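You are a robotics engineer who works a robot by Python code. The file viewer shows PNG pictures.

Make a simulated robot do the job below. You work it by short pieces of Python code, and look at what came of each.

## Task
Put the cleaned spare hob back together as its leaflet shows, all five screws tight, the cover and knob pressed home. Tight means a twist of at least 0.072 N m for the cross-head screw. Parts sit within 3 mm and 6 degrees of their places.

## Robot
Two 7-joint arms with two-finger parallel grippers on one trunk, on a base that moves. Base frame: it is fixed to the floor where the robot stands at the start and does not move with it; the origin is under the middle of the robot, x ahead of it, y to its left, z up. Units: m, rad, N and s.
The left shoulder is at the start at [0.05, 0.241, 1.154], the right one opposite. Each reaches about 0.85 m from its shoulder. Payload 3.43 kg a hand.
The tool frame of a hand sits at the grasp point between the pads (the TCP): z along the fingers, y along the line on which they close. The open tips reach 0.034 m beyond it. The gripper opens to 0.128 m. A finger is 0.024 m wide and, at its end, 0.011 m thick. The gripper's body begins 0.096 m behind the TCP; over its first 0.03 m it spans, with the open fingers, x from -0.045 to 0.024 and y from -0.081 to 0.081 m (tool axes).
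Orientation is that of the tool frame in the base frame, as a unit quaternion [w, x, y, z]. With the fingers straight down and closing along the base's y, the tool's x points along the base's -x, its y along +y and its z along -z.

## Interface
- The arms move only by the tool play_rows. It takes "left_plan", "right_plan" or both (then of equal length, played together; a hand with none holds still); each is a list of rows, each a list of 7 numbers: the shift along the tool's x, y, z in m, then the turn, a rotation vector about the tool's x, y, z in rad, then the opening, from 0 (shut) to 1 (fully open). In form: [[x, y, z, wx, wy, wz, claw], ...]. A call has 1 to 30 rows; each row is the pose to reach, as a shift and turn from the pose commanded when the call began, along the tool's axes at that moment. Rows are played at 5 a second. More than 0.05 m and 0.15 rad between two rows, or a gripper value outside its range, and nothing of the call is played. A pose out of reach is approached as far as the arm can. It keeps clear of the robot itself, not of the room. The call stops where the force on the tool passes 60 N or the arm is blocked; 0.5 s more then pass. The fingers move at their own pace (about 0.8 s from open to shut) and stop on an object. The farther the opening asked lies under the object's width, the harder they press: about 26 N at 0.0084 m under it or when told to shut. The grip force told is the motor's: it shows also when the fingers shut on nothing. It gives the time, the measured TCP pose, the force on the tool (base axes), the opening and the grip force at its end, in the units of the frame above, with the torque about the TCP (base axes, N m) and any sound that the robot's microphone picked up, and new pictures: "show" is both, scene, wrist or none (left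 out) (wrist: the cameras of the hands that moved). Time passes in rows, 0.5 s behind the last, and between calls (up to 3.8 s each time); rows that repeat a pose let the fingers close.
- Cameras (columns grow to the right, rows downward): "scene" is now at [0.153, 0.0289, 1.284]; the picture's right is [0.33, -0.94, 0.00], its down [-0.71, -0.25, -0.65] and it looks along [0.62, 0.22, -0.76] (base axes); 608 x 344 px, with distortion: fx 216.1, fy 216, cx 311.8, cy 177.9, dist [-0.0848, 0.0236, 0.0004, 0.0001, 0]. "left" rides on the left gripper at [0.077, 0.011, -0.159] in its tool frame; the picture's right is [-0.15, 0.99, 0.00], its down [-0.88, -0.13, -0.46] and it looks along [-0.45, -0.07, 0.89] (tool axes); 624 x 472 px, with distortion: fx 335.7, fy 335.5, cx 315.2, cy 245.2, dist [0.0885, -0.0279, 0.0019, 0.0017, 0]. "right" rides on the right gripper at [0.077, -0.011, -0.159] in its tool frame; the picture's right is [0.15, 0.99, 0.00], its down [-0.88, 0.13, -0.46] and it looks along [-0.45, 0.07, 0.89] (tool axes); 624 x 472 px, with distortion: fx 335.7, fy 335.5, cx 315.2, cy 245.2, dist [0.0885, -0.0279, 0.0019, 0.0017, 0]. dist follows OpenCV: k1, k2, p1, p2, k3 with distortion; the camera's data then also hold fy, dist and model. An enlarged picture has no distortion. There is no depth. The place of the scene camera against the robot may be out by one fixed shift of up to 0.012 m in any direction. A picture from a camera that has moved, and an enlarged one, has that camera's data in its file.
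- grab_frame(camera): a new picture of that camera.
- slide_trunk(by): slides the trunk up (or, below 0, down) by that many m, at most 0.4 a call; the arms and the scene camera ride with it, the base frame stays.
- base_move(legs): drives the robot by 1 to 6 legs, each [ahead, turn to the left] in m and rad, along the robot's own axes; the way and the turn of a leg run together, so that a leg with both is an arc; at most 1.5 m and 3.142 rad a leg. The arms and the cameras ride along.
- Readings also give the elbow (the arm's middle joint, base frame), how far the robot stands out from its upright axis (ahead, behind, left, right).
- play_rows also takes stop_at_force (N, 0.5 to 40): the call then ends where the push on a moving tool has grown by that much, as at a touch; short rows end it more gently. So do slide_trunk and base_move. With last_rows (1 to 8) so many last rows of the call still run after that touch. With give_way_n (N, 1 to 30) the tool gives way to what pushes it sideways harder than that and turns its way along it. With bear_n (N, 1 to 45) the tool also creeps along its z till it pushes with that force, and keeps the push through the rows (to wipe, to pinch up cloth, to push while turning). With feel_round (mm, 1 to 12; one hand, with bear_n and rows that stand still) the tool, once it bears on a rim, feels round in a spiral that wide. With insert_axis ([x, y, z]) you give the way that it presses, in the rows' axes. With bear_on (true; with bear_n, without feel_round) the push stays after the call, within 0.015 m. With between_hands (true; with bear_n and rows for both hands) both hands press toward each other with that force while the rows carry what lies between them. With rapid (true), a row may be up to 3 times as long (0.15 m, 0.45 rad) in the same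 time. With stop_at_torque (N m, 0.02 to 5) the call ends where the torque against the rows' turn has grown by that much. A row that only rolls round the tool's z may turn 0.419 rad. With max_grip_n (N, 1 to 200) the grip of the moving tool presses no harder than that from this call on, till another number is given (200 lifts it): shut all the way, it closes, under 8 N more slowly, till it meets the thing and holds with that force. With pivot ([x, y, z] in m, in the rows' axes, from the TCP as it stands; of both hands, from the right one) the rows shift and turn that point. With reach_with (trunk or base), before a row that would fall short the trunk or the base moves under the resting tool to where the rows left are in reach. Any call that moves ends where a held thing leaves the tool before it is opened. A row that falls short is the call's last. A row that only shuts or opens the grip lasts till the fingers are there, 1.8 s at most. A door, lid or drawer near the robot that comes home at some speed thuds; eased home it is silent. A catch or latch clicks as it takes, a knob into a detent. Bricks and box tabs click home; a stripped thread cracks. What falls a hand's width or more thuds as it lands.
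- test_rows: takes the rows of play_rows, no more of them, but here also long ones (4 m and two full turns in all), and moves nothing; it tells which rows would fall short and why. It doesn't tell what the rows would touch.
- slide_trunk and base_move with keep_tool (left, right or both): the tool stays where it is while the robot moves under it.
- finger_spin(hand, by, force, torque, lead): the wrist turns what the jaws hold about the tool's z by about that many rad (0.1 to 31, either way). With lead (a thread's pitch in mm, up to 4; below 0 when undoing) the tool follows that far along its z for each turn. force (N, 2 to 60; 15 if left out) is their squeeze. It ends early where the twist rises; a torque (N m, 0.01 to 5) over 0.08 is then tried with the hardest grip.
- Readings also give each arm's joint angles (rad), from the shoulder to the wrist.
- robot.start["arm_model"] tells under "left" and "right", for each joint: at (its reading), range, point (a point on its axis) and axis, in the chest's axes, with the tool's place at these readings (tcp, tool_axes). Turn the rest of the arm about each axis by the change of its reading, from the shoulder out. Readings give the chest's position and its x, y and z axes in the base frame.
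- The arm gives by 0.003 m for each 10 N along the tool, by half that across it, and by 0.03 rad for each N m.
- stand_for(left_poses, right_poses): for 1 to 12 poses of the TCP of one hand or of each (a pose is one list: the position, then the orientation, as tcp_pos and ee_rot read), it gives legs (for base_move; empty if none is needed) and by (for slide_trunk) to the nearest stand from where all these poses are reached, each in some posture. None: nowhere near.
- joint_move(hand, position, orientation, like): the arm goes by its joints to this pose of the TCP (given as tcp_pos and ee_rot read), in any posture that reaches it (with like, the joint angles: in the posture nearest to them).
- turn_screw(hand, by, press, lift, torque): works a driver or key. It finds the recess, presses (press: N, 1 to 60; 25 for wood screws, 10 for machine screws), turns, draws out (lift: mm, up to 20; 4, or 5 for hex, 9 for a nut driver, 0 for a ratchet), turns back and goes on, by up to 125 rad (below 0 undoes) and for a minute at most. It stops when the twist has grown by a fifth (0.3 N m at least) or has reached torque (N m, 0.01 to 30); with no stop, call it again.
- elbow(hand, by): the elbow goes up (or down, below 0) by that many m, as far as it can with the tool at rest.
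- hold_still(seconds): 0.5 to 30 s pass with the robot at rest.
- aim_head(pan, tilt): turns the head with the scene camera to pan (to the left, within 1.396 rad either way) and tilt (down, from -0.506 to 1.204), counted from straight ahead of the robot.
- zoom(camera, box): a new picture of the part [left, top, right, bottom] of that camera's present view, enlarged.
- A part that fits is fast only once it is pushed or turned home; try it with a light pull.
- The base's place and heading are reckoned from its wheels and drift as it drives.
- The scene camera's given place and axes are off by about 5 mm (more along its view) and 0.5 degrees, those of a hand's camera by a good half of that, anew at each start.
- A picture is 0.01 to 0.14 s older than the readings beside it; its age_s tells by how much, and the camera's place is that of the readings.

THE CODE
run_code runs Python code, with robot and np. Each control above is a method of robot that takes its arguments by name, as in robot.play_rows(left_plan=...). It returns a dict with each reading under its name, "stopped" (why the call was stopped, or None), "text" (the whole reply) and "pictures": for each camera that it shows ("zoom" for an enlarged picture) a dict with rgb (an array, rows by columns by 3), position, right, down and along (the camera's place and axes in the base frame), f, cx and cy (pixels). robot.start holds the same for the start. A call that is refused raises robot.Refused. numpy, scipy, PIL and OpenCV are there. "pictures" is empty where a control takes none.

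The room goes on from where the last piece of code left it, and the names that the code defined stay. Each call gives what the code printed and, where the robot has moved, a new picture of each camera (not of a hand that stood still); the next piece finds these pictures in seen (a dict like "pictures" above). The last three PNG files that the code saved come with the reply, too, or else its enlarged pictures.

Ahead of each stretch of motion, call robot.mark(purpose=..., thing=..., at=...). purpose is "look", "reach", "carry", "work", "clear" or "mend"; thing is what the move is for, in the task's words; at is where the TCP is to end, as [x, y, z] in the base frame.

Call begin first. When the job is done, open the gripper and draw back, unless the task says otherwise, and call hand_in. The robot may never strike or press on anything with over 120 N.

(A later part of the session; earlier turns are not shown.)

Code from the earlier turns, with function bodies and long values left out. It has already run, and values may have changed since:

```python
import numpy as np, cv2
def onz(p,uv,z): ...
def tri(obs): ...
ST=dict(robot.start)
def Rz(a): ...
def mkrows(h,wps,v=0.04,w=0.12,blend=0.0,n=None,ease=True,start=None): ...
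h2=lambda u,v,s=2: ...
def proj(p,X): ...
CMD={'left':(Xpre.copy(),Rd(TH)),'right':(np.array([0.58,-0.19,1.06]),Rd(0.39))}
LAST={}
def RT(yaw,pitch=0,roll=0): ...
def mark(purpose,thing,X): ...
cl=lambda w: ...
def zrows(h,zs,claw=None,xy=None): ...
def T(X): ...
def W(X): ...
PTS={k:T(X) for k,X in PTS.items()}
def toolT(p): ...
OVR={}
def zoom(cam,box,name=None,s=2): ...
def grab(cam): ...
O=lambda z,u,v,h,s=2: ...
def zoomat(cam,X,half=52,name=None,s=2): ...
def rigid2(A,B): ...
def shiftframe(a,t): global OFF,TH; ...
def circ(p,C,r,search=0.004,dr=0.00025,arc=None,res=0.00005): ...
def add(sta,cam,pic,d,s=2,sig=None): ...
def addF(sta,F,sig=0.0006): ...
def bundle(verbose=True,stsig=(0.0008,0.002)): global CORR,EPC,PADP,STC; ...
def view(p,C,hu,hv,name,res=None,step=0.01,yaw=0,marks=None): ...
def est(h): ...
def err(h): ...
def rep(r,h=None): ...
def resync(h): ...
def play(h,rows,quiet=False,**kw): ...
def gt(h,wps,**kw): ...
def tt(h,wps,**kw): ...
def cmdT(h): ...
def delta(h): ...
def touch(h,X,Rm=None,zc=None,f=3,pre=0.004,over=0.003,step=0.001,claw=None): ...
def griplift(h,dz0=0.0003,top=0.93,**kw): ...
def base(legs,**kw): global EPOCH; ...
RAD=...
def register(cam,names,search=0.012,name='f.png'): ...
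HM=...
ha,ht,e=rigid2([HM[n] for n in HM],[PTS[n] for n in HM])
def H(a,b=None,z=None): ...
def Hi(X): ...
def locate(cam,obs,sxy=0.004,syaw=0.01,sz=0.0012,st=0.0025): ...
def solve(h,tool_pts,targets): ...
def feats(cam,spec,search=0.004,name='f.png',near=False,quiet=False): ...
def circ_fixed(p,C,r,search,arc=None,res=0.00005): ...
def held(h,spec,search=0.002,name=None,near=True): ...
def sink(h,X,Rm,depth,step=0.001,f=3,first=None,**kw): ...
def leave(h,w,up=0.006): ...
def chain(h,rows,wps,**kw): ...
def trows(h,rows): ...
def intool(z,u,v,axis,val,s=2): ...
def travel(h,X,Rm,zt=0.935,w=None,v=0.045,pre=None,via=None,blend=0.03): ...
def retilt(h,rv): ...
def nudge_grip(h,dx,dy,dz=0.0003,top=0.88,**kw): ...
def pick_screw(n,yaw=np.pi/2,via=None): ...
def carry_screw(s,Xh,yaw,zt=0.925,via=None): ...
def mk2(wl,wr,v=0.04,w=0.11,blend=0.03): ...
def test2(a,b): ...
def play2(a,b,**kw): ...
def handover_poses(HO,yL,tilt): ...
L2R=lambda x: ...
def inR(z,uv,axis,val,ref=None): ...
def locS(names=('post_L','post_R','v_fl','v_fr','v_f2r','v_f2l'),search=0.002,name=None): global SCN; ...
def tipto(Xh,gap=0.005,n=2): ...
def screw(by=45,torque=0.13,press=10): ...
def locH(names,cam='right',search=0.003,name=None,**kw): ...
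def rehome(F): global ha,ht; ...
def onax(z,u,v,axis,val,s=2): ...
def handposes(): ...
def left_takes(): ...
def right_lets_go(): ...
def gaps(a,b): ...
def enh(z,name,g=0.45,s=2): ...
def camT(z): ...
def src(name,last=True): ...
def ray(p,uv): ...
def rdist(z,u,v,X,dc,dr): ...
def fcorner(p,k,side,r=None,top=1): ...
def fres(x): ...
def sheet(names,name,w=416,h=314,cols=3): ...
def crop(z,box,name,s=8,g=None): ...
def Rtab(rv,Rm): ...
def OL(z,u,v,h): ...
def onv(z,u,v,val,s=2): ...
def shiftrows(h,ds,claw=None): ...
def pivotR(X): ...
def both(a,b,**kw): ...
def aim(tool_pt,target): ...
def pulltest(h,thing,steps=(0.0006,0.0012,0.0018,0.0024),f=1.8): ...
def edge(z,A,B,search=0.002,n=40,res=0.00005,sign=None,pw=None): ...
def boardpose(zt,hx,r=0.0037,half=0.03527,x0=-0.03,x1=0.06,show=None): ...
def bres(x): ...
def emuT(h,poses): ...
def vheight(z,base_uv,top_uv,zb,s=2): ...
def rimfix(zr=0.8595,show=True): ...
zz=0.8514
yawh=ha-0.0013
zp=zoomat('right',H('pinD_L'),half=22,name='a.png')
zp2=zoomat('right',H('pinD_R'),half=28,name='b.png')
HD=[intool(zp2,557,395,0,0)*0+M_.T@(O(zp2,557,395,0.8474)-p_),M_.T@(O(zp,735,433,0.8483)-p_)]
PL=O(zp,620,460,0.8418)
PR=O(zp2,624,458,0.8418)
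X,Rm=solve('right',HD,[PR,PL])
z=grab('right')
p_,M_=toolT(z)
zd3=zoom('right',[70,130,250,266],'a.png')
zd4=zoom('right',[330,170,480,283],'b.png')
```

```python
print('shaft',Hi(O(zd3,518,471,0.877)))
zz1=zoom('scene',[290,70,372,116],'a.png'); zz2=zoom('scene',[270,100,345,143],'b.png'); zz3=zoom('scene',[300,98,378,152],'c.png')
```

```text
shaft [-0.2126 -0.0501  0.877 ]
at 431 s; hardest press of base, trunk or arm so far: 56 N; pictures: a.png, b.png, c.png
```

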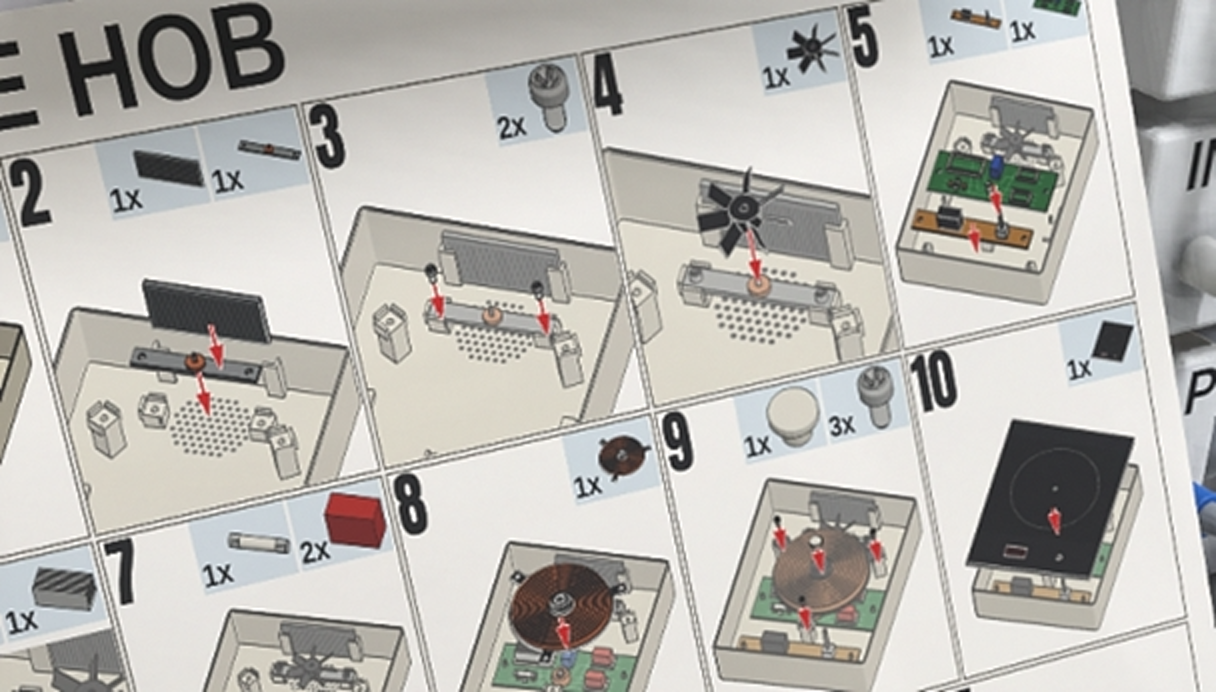

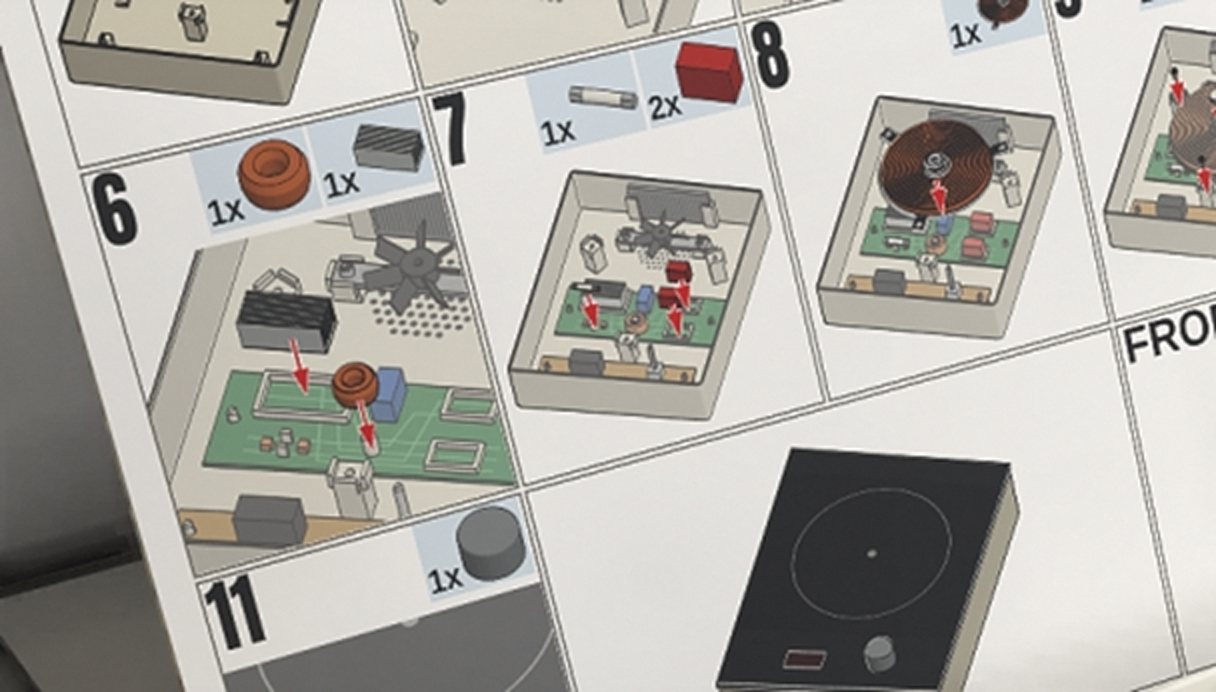

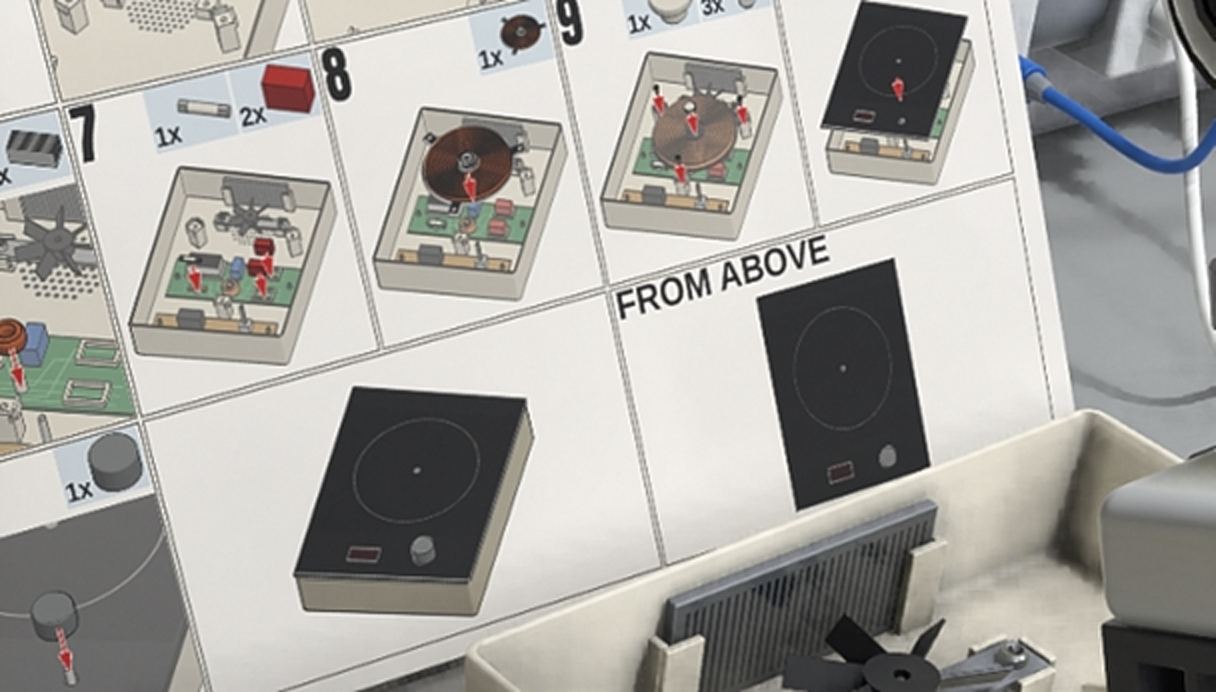

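```python
mark('clear','display board',W(cmdT('right')+[0,0,0.05]))
pre=leave('right',0.043)
mark('reach','ring coil',W([0.5084,0.3445,0.84]))
r=travel('right',[0.5084,0.3445,0.866],RT(0),zt=0.93,w=0.038,pre=pre)
zt1=zoom('right',[255,150,385,248],'a.png')
zl1=zoom('left',[415,55,460,89],'b.png')
```

```text
22 rows: every row is in reach
right F [0.2 0.5 1.1] M [0.   0.01 0.02] w 0.0379 g 0.0
  t 436.6 | hardest press of base, trunk or arm so far: 56 N / stops so far: 1
  right at [0.5086 0.3445 0.8629] ypr [ 0.001 -0.005 -0.004] err mm [ 0.2  0.  -3.1] mrad [-4.  5.  1.] q [ 1.37  0.14 -1.41  1.25  1.35 -1.64  1.68]
at 437 s; hardest press of base, trunk or arm so far: 56 N; pictures: scene, right, a.png, b.png
```

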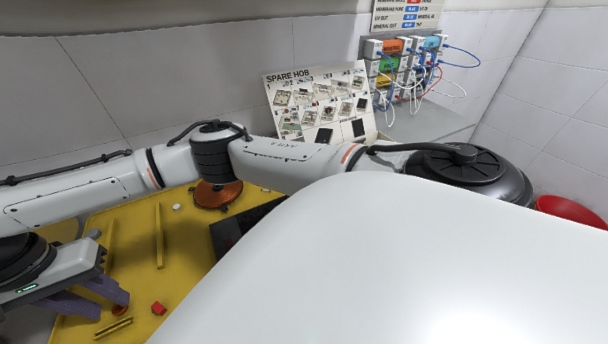

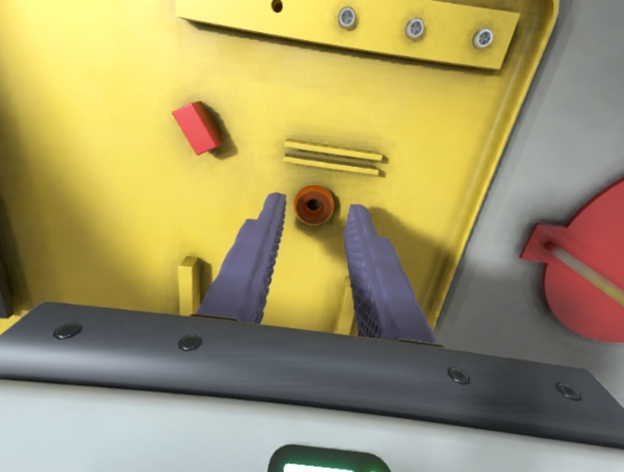

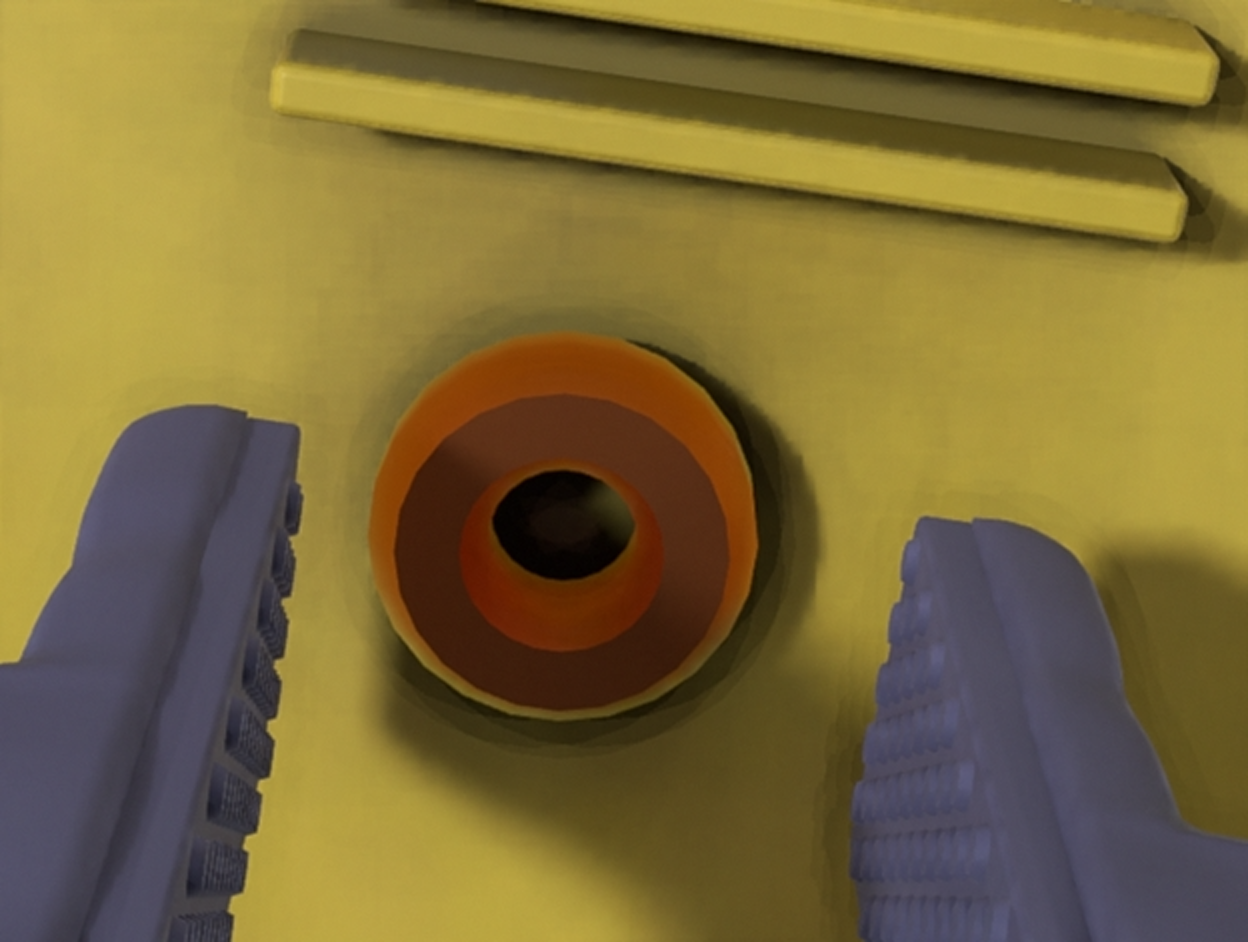

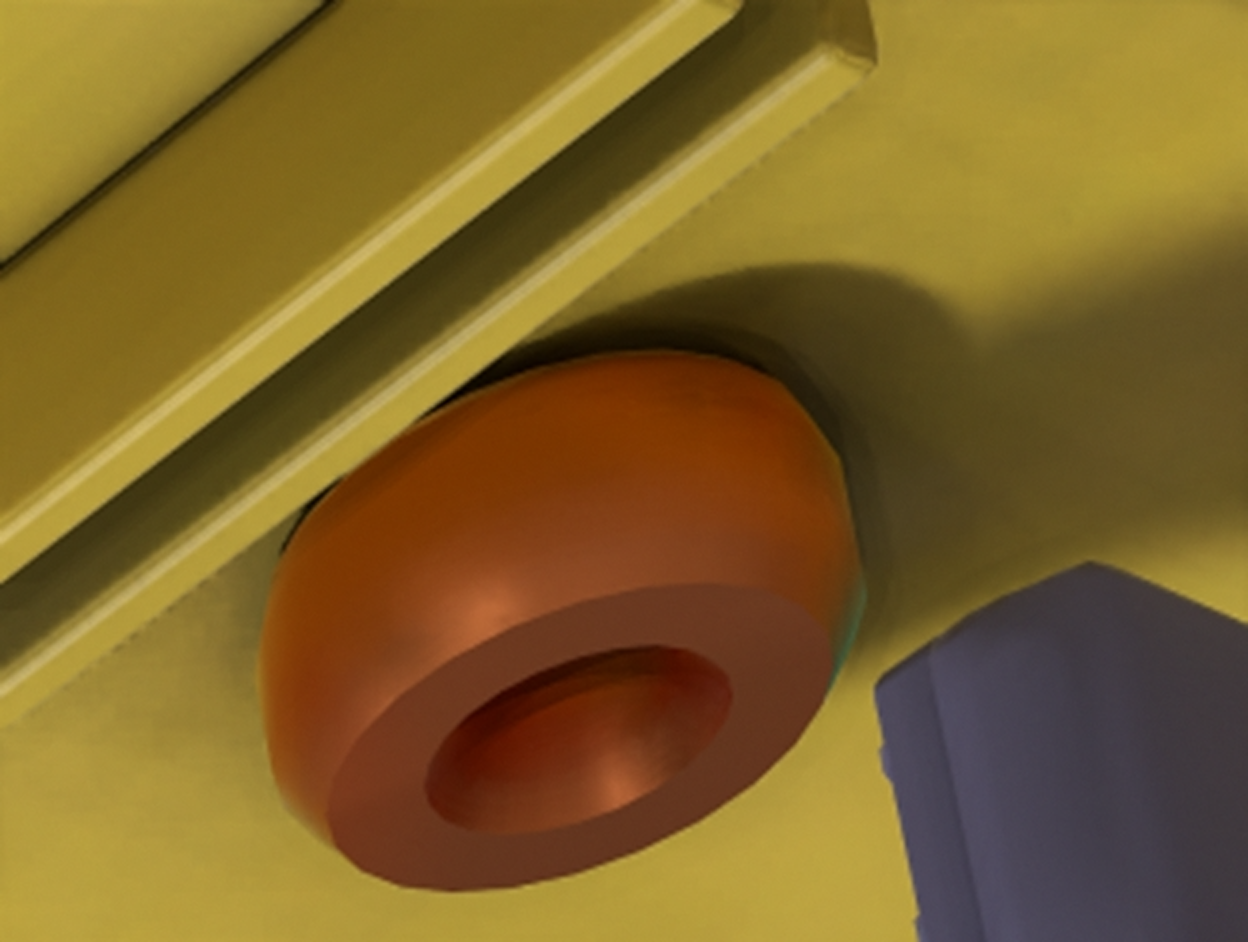

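```python
Ct,e=tri([(zt1,h2(561,557,2)),(zl1,h2(579,739,2))]); print(Ct,e)
for zz in (0.817,0.819,0.821): print(zz,O(zt1,561,557,zz),np.linalg.norm(O(zt1,395,545,zz)-O(zt1,728,565,zz)))
print('waist',np.linalg.norm(O(zt1,492,520,0.812)-O(zt1,636,527,0.812)),O(zt1,564,525,0.812),'belly',np.linalg.norm(O(zt1,368,535,0.812)-O(zt1,759,540,0.812)))
F=feats('right',{'o':(O(zt1,561,557,0.819),0.011),'i':(O(zt1,561,557,0.819),0.0067)},search=0.001,name='f.png')
C=F['o'][2]; dl,dy=delta('right'); print(dl)
Xg=np.array([C[0]-dl[0],C[1]-dl[1],0.8405-dl[2]])
rows=mkrows('right',[(W(Xg+[0,0,0.012]),None,cl(0.035)),(W(Xg),None,None)],v=0.007,blend=0.004,start=CMD['right'])
r=play('right',rows,stop_at_force=4)
z=grab('right'); p_,M_=toolT(z); ST0=M_.T@(C-p_); print(p_,ST0)
s=held('right',{'o':(ST0,F['o'][2][2]*0+0.011)},near=False,search=0.002,name='g.png')
```

```text
[0.5083 0.3422 0.8159] [0.0006, 0.0006]
0.817 [0.5074 0.3417 0.817 ] 0.02266447238520023
0.819 [0.5067 0.3416 0.819 ] 0.022445780764418746
0.821 [0.5059 0.3415 0.821 ] 0.022227089143637326
waist 0.009984694281629406 [0.5069 0.3417 0.812 ] belly 0.027139811363737464
  o          [0.5066 0.3416 0.819 ] d=[-0.1 -0. ] r=11.25 q=7.6
  i          [0.507  0.3418 0.819 ] d=[0.36 0.18] r=6.46 q=4.7
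[ 0.0002 -0.0008 -0.0026]
right F [-0.1  0.4  0.2] M [-0.   -0.01  0.  ] w 0.0348 g 0.1
  t 438.2 | hardest press of base, trunk or arm so far: 56 N / stops so far: 1
  right at [0.5065 0.3419 0.8424] ypr [ 0.001 -0.005  0.001] err mm [ 0.  -0.6 -0.7] mrad [1. 5. 1.] q [ 1.33  0.15 -1.42  1.25  1.32 -1.6   1.68]
[0.5063 0.3413 0.8424] [-0.0004  0.0003  0.0233]
{'o': [-0.31, 0.46, 23.35]}
at 438 s; hardest press of base, trunk or arm so far: 56 N; pictures: scene, right, f.png, g.png
```

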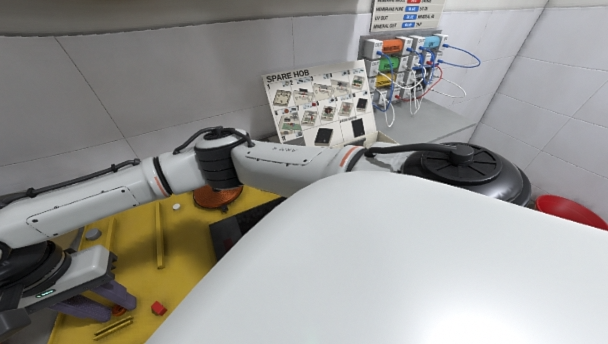

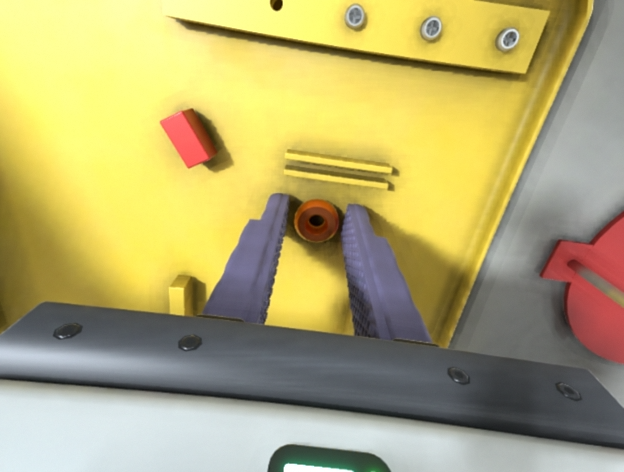

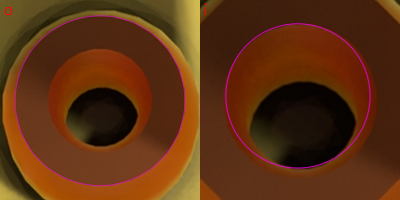

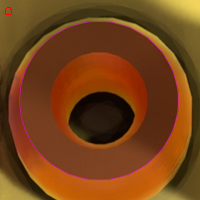

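```python
Fs=feats('right',{n:0.00285 for n in ('sc3','sc4','sc5')},search=0.004,name=None)
for n in Fs: PTS[n]=Fs[n][2]
zcA=zoomat('right',PTS['cA1']*0.5+PTS['cA3']*0.5,half=45,name='a.png')
mark('carry','ring coil',W(H(-0.128,0,0.853)))
p0,R0=CMD['right']; z0=cmdT('right')[2]-0.0016; xy=p0+R0@[-0.0005,0.0004,0]
r=play('right',zrows('right',[z0],xy=xy)+zrows('right',[z0],claw=0.0,xy=xy)+zrows('right',[z0+0.003,z0+0.012,z0+0.028],claw=0.0,xy=xy))
assert 0.024<ST['right_gripper_width']<0.029
s=held('right',{'o':([0,0,0.0227],0.01127)},near=False,search=0.002,name='g.png')
r=travel('right',H(-0.128,0.0003,0.873),RT(ha),zt=0.925)
F=locH(['post_L','post_R','post_front','v_fl','v_fr','v_f2r','v_f2l'],name='f.png')
zt2=zoom('right',[215,110,425,269],'b.png')
```

```text
sc3        [0.4043 0.3435 0.8206] d=[-1.02 -1.1 ] r=2.85 q=8.5
  sc4        [0.404  0.3787 0.8201] d=[-1.29 -1.1 ] r=2.86 q=8.9
  sc5        [0.4038 0.4138 0.8205] d=[-1.59 -1.12] r=2.86 q=10.0
right F [ 0.3  0.2 -0.5] M [ 0.03 -0.03 -0.01] w 0.0259 g 25.4
  t 439.9 | hardest press of base, trunk or arm so far: 56 N / stops so far: 1
  right at [0.5064 0.3422 0.8682] ypr [ 0.001 -0.005  0.001] err mm [-0.5 -0.6 -1.3] mrad [1. 5. 1.] q [ 1.37  0.15 -1.39  1.27  1.34 -1.65  1.69]
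{'o': [-0.32, -0.17, 22.7]}
20 rows: every row is in reach
right F [0.2 0.2 0.1] M [-0.   -0.01 -0.01] w 0.0243 g 26.4
  t 444.4 | hardest press of base, trunk or arm so far: 56 N / stops so far: 1
  right at [ 0.5484 -0.4153  0.8723] ypr [ 0.066  0.002 -0.005] err mm [ 1.7 -0.5 -0.7] mrad [-5. -2.  1.] q [ 1.34  2.26 -1.63  1.74  1.67 -1.31  0.  ]
 post_R [-4.1  4.4]; post_front [4.3 4.6] DROP; v_fl [-4.1  3.5] DROP; v_fr [-1.3  4.6]; v_f2r [-4.5  7.7] DROP; v_f2l [0.3 4.5];
  located: shift [  2.76 -10.6   -0.52  -2.42   0.8   38.26] res [ 0.2  0.9 -0.2 -0.3 -0.1 -0.6]
at 444 s; hardest press of base, trunk or arm so far: 56 N; pictures: scene, right, g.png, f.png, b.png
```

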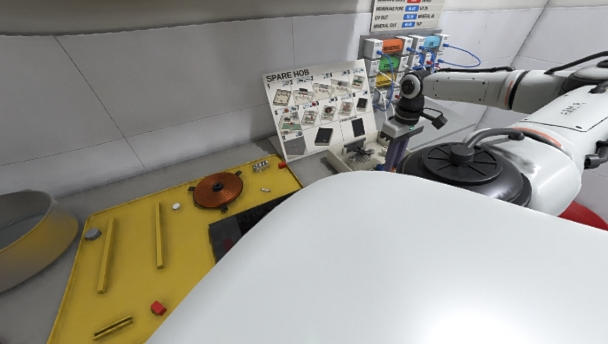

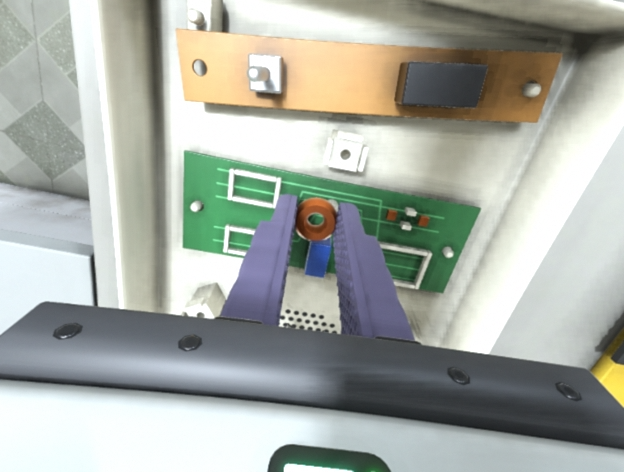

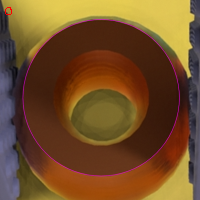

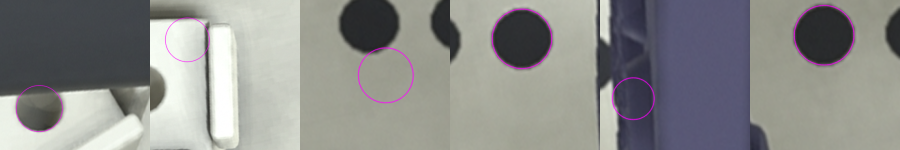

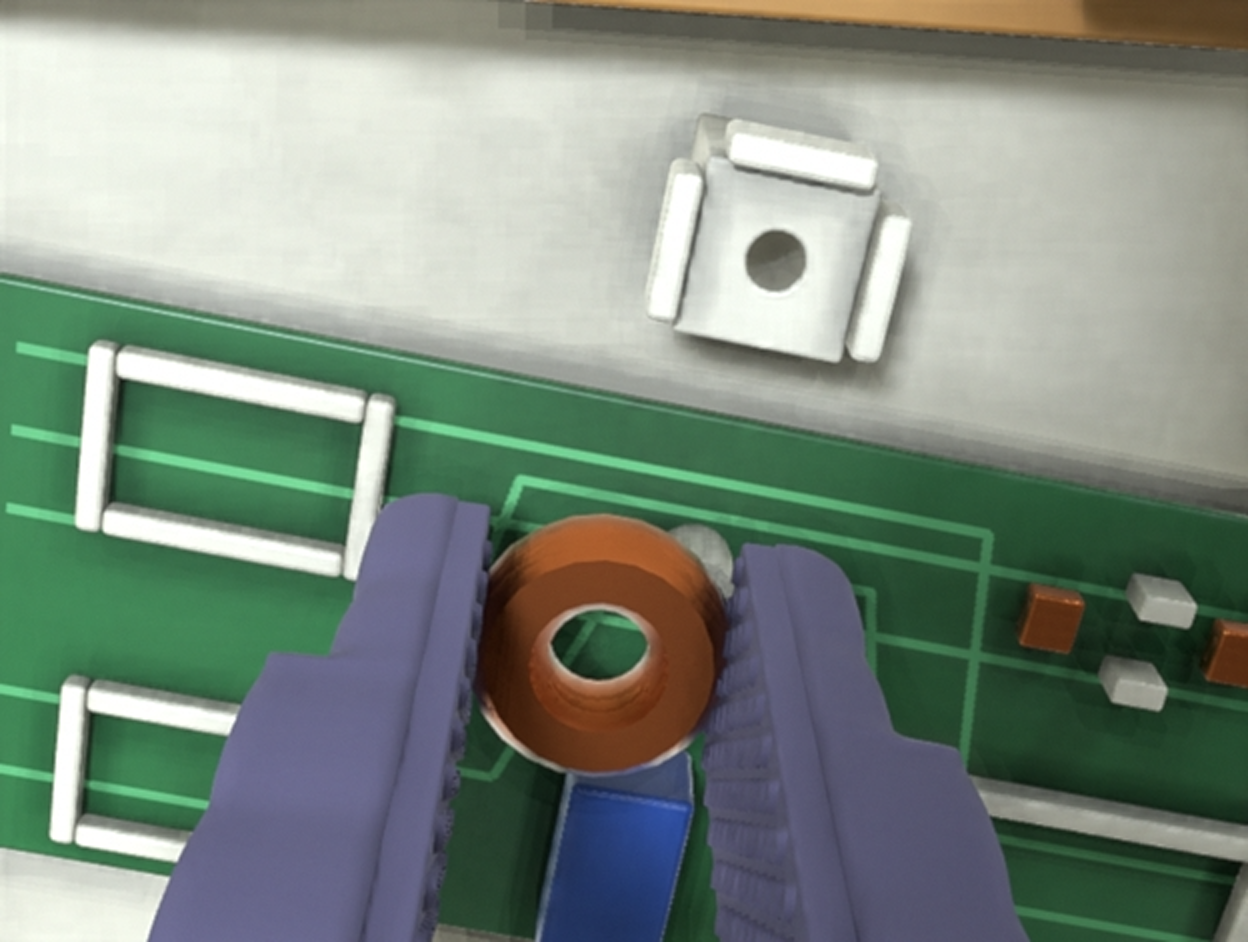

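```python
OVR.clear(); LAST.clear()
zt2=zoom('right',[215,110,425,269]); z=grab('right')
g={'post_front':(O(zt2,776,260,0.8387),0.0029),'pinM_R':(O(z,196,208,0.8225,1),0.0018),'pinM_L':(O(z,450,254,0.8225,1),0.0018),'post_R':(H('post_R')+[-0.0041,0.0044,0],0.0029)}
F=feats('right',g,search=0.002,name='f.png')
HM['pinM_R']=np.array([-0.110,-0.088,0.8225]); HM['pinM_L']=np.array([-0.110,0.088,0.8225]); RAD['pinM_R']=RAD['pinM_L']=0.0018
a_,t_,e_=rigid2([HM[n] for n in F],[F[n][2] for n in F]); print(a_,t_,e_, 'was',ha,ht)
zd3=zoom('right',[150,0,310,121],'a.png'); zd4=zoom('right',[380,20,590,179],'b.png')
```

```text
post_front [ 0.5071 -0.4074  0.8387] d=[0.08 0.01] r=2.92 q=11.3
  pinM_R     [ 0.5667 -0.4949  0.8225] d=[ 0.84 -1.23] r=1.99 q=8.1
  pinM_L     [ 0.5624 -0.3167  0.8225] d=[ 0.88 -0.23] r=2.19 q=6.3
  post_R     [ 0.6413 -0.4806  0.8387] d=[-0.04 -0.04] r=2.82 q=9.5
0.022199227852524272 [ 0.674  -0.4036  0.    ] [[ 0.0009  0.0002]
 [-0.0008  0.0009]
 [-0.0004 -0.0013]
 [ 0.0003  0.0002]] was 0.06481544343855816 [ 0.6745 -0.4068  0.    ]
at 444 s; hardest press of base, trunk or arm so far: 56 N; pictures: f.png, a.png, b.png
```

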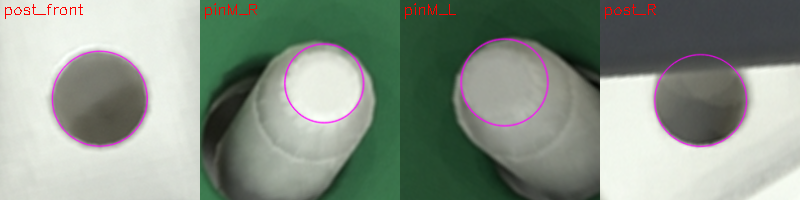

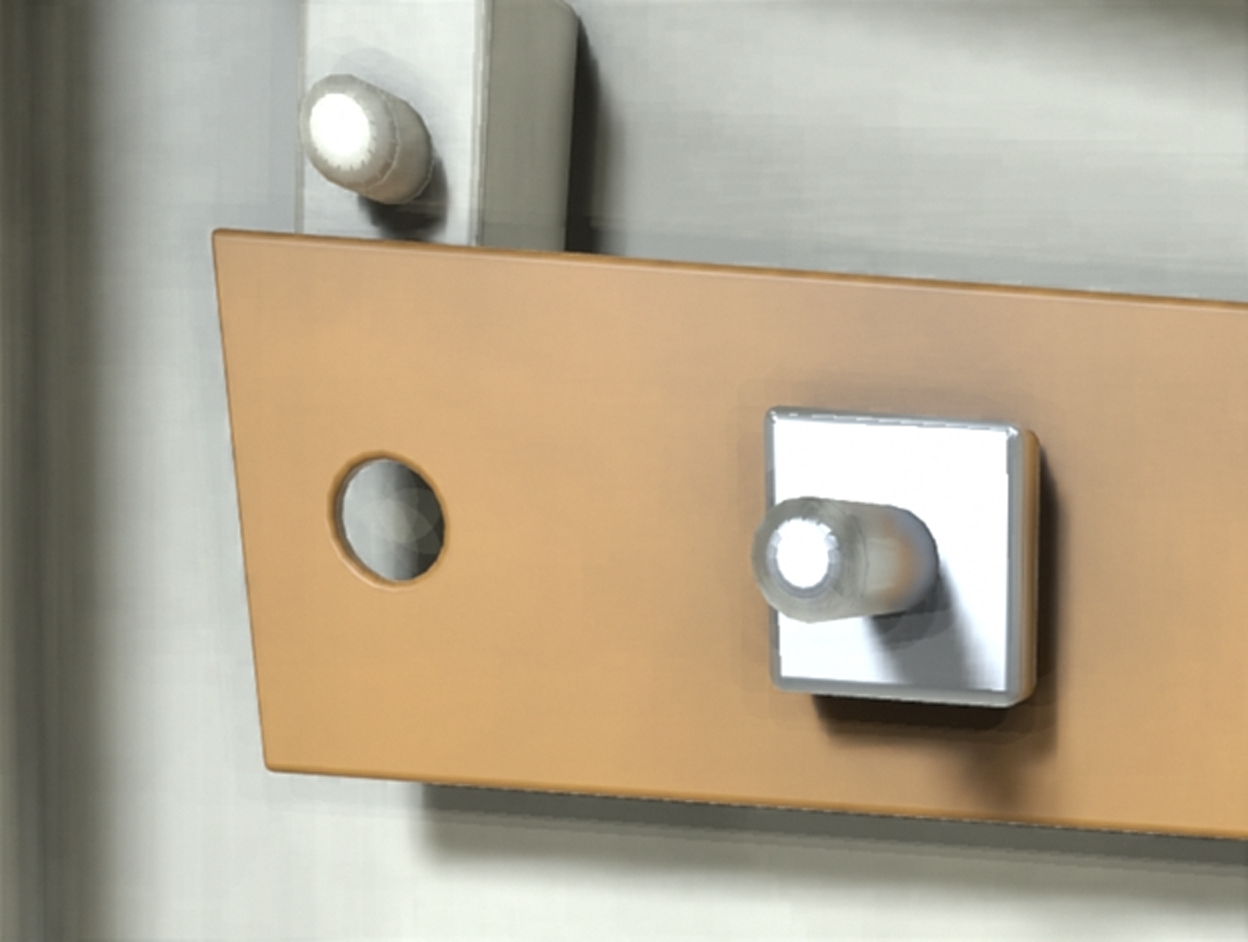

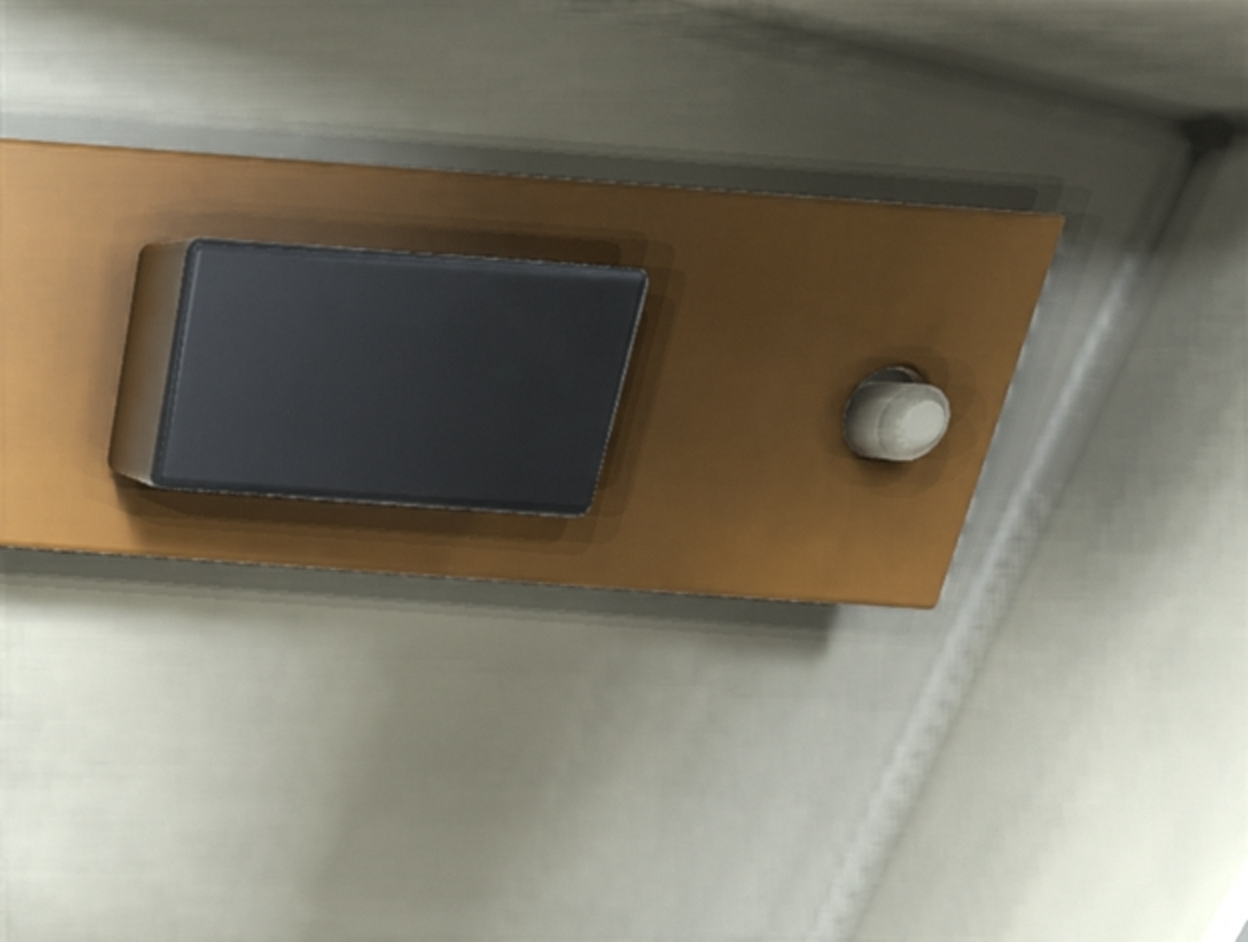

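```python
HM['pinM_R'][2]=HM['pinM_L'][2]=0.825
pts={n:onz(F[n][0],F[n][1],HM[n][2]) for n in F}
ha,ht,e_=rigid2([HM[n] for n in F],[pts[n] for n in F]); print(ha,ht,(e_*1000).round(2))
F=locH(['post_R','post_front','v_fl','v_fr','v_f2r','v_f2l']); OVR.clear()
hR=O(zd3,389,521,0.8341); hL=O(zd4,893,412,0.8341); print('holes',Hi(hR),Hi(hL),'pins',Hi(O(zd3,338,125,0.8418)),Hi(O(zd4,925,415,0.8418)))
Cb=np.mean([O(zd4,u,v,0.8535) for u,v in [(192,238),(650,270),(588,517),(153,486)]],0); d=hL-hR; ydb=np.arctan2(d[1],d[0])-np.pi/2; print(Cb,Hi(Cb),ydb)
Xp=H(-0.056,0.025,0.8469); mark('mend','ring coil',W(Xp))
c=cmdT('right')
rows=mkrows('right',[(W(c+[0.008,0.003,0.006]),None,None),(W([Xp[0]-0.004,Xp[1]-0.001,0.879]),RT(ha),None),(W(Xp+[0,0,0.010]),None,None)],v=0.025,blend=0.008,start=CMD['right'])
assert trows('right',rows); r=play('right',rows)
r=sink('right',cmdT('right'),None,0.013,f=2.5,first=[0.003,0.006])
```

```text
0.023771287949821012 [ 0.6734 -0.4035  0.    ] [[ 0.33 -0.08]
 [-0.12 -0.01]
 [-0.05 -0.09]
 [-0.16  0.17]]
 post_R [ 0.1 -0.2]; post_front [-0.3  0.1]; v_fl [0.4 0.3]; v_fr [0.4 0.2]; v_f2r [-0.4  2.7] DROP; v_f2l [0.5 0.4];
  located: shift [ 0.67  0.29 -0.69 -1.61  1.26 -0.29] res [ 0.1  0.7  0.2  0.1 -0.1 -0.2 -0.2 -0.4 -0.1 -0.4]
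holes [-0.1932 -0.0837  0.8341] [-0.2153  0.0866  0.8341] pins [-0.2145 -0.0852  0.8418] [-0.2151  0.0852  0.8418]
[ 0.4638 -0.3722  0.8535] [-0.2088  0.0363  0.8535] 0.1526090069730155
5 rows: every row is in reach
right F [-0.5  0.6 -0.1] M [0.   0.   0.05] w 0.0243 g 26.5
  t 445.7 | hardest press of base, trunk or arm so far: 56 N / stops so far: 1
  right at [ 0.6177 -0.3808  0.8557] ypr [ 0.027  0.001 -0.003] err mm [ 0.9 -0.9 -1.2] mrad [-3. -1.  3.] q [ 1.33  2.02 -1.62  1.6   1.67 -1.3   0.14]
right F [0.3 0.3 0.1] M [ 0.   -0.02  0.01] w 0.0243 g 25.3
  t 447.9 | hardest press of base, trunk or arm so far: 56 N / stops so far: 1 / stopped in row 8 (right hand): the force on the tool changed by as much as was asked; the commanded pose now lies on the row's line, as far along as the tool got
  right at [ 0.6178 -0.3792  0.8471] ypr [ 0.028  0.002 -0.003] err mm [1.  0.7 0. ] mrad [-3. -2.  4.] q [ 1.32  2.01 -1.64  1.6   1.67 -1.27  0.14]
  sank to 0.8471
at 448 s; hardest press of base, trunk or arm so far: 56 N; pictures: scene, right, 1056_zoom.png, 1057_zoom.png, 1058_zoom.png
```

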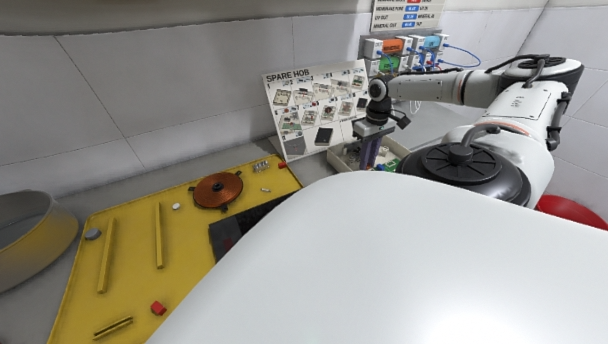

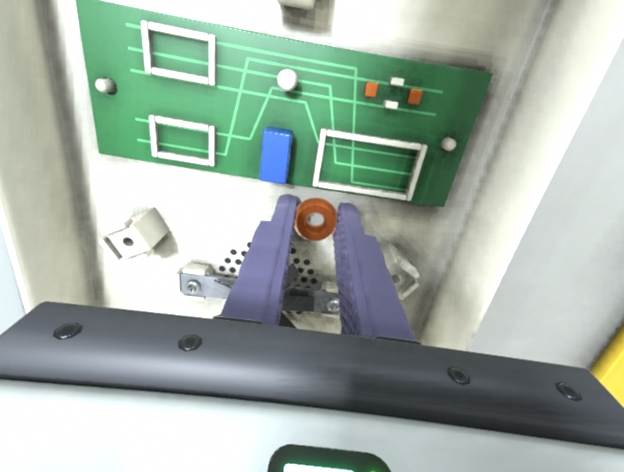

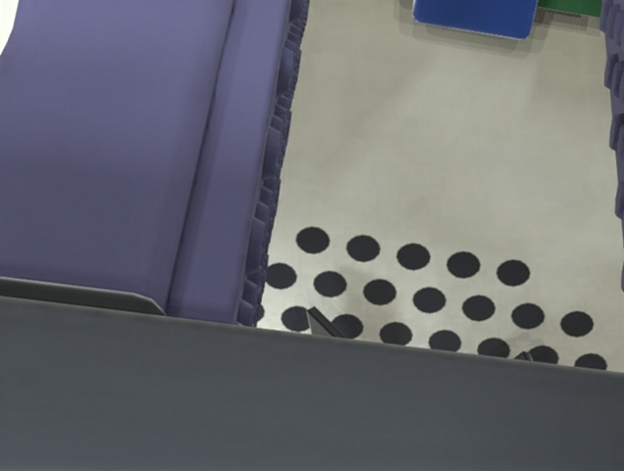

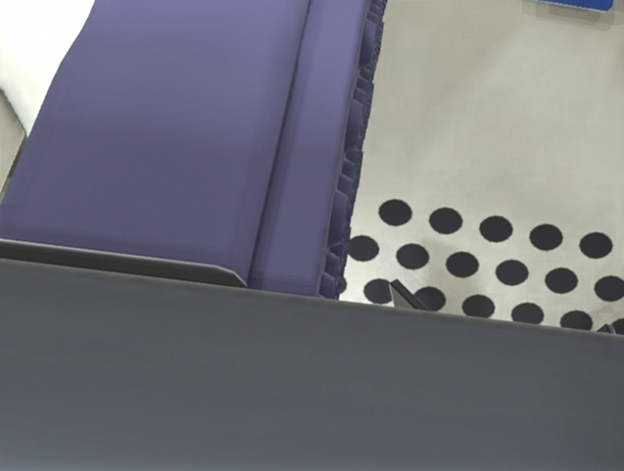

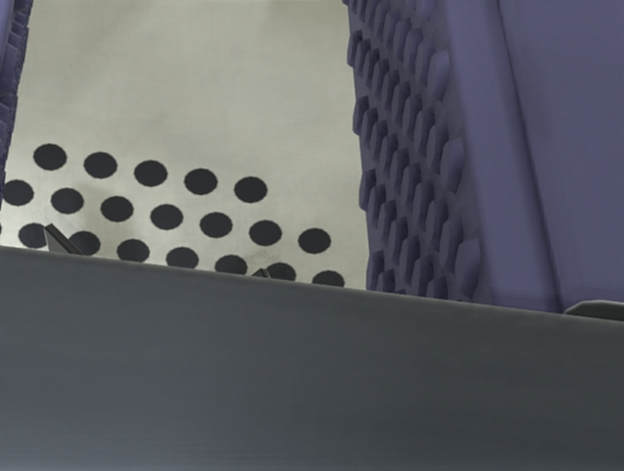

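```python
F=locH(['post_R','pinM_R','pinM_L','v_fl','v_fr','v_f2r'])
zM={'capF':zoomat('right',H(-0.130,-0.052,0.82),half=55),'capB':zoomat('right',H(-0.090,-0.052,0.82),half=55),'post':zoomat('right',H(-0.128,0,0.828),half=40),'fuse':zoomat('right',H(-0.130,0.052,0.82),half=45,name='a.png'),'sink':zoomat('right',H(-0.093,0.049,0.82),half=70,name='b.png')}
XT_PARK=cmdT('right').copy(); RT_PARK=CMD['right'][1].copy(); OVR.clear()
def leave2(h,w,clear):
    z0=cmdT(h)[2]; zs=[z0+0.004]
    while zs[-1]<z0+clear-1e-6: zs.append(min(z0+clear,zs[-1]+min(0.03,2.5*(zs[-1]-(zs[-2] if len(zs)>1 else z0)))))
    return zrows(h,[z0],claw=cl(w))+zrows(h,zs,claw=cl(w))
mark('mend','display board',W([Cb[0],Cb[1],0.872]))
r=travel('right',[Cb[0],Cb[1],0.897],RT(ydb),zt=0.905,w=0.044,pre=leave2('right',0.034,0.034),blend=0.015)
zd2=zoom('right',[250,150,380,248],'c.png')
```

```text
post_R [-1.1 -0.2]; pinM_R [-0.6 -0.1] DROP; pinM_L [-0.7 -0.2] DROP; v_fl [-0.9 -0.1]; v_fr [-1.  -0.4]; v_f2r [-0.9 -0.2];
  located: shift [ 0.89  0.08  0.03 -0.1  -0.02  1.54] res [-0.2  0.  -0.5 -0.2  1.   0.3 -0.2 -0.2]
9 rows: every row is in reach
right F [ 0.2 -0.1  0.9] M [ 0.02 -0.01 -0.02] w 0.0445 g 0.0
  t 450.5 | hardest press of base, trunk or arm so far: 56 N / stops so far: 1
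  right at [ 0.4656 -0.3714  0.8969] ypr [ 0.153 -0.001 -0.005] err mm [ 1.8  0.9 -0.1] mrad [-5. -0.  1.] q [ 1.36  2.53 -1.59  2.11  1.64 -1.36  0.02]
at 450 s; hardest press of base, trunk or arm so far: 56 N; pictures: scene, right, a.png, b.png, c.png
```

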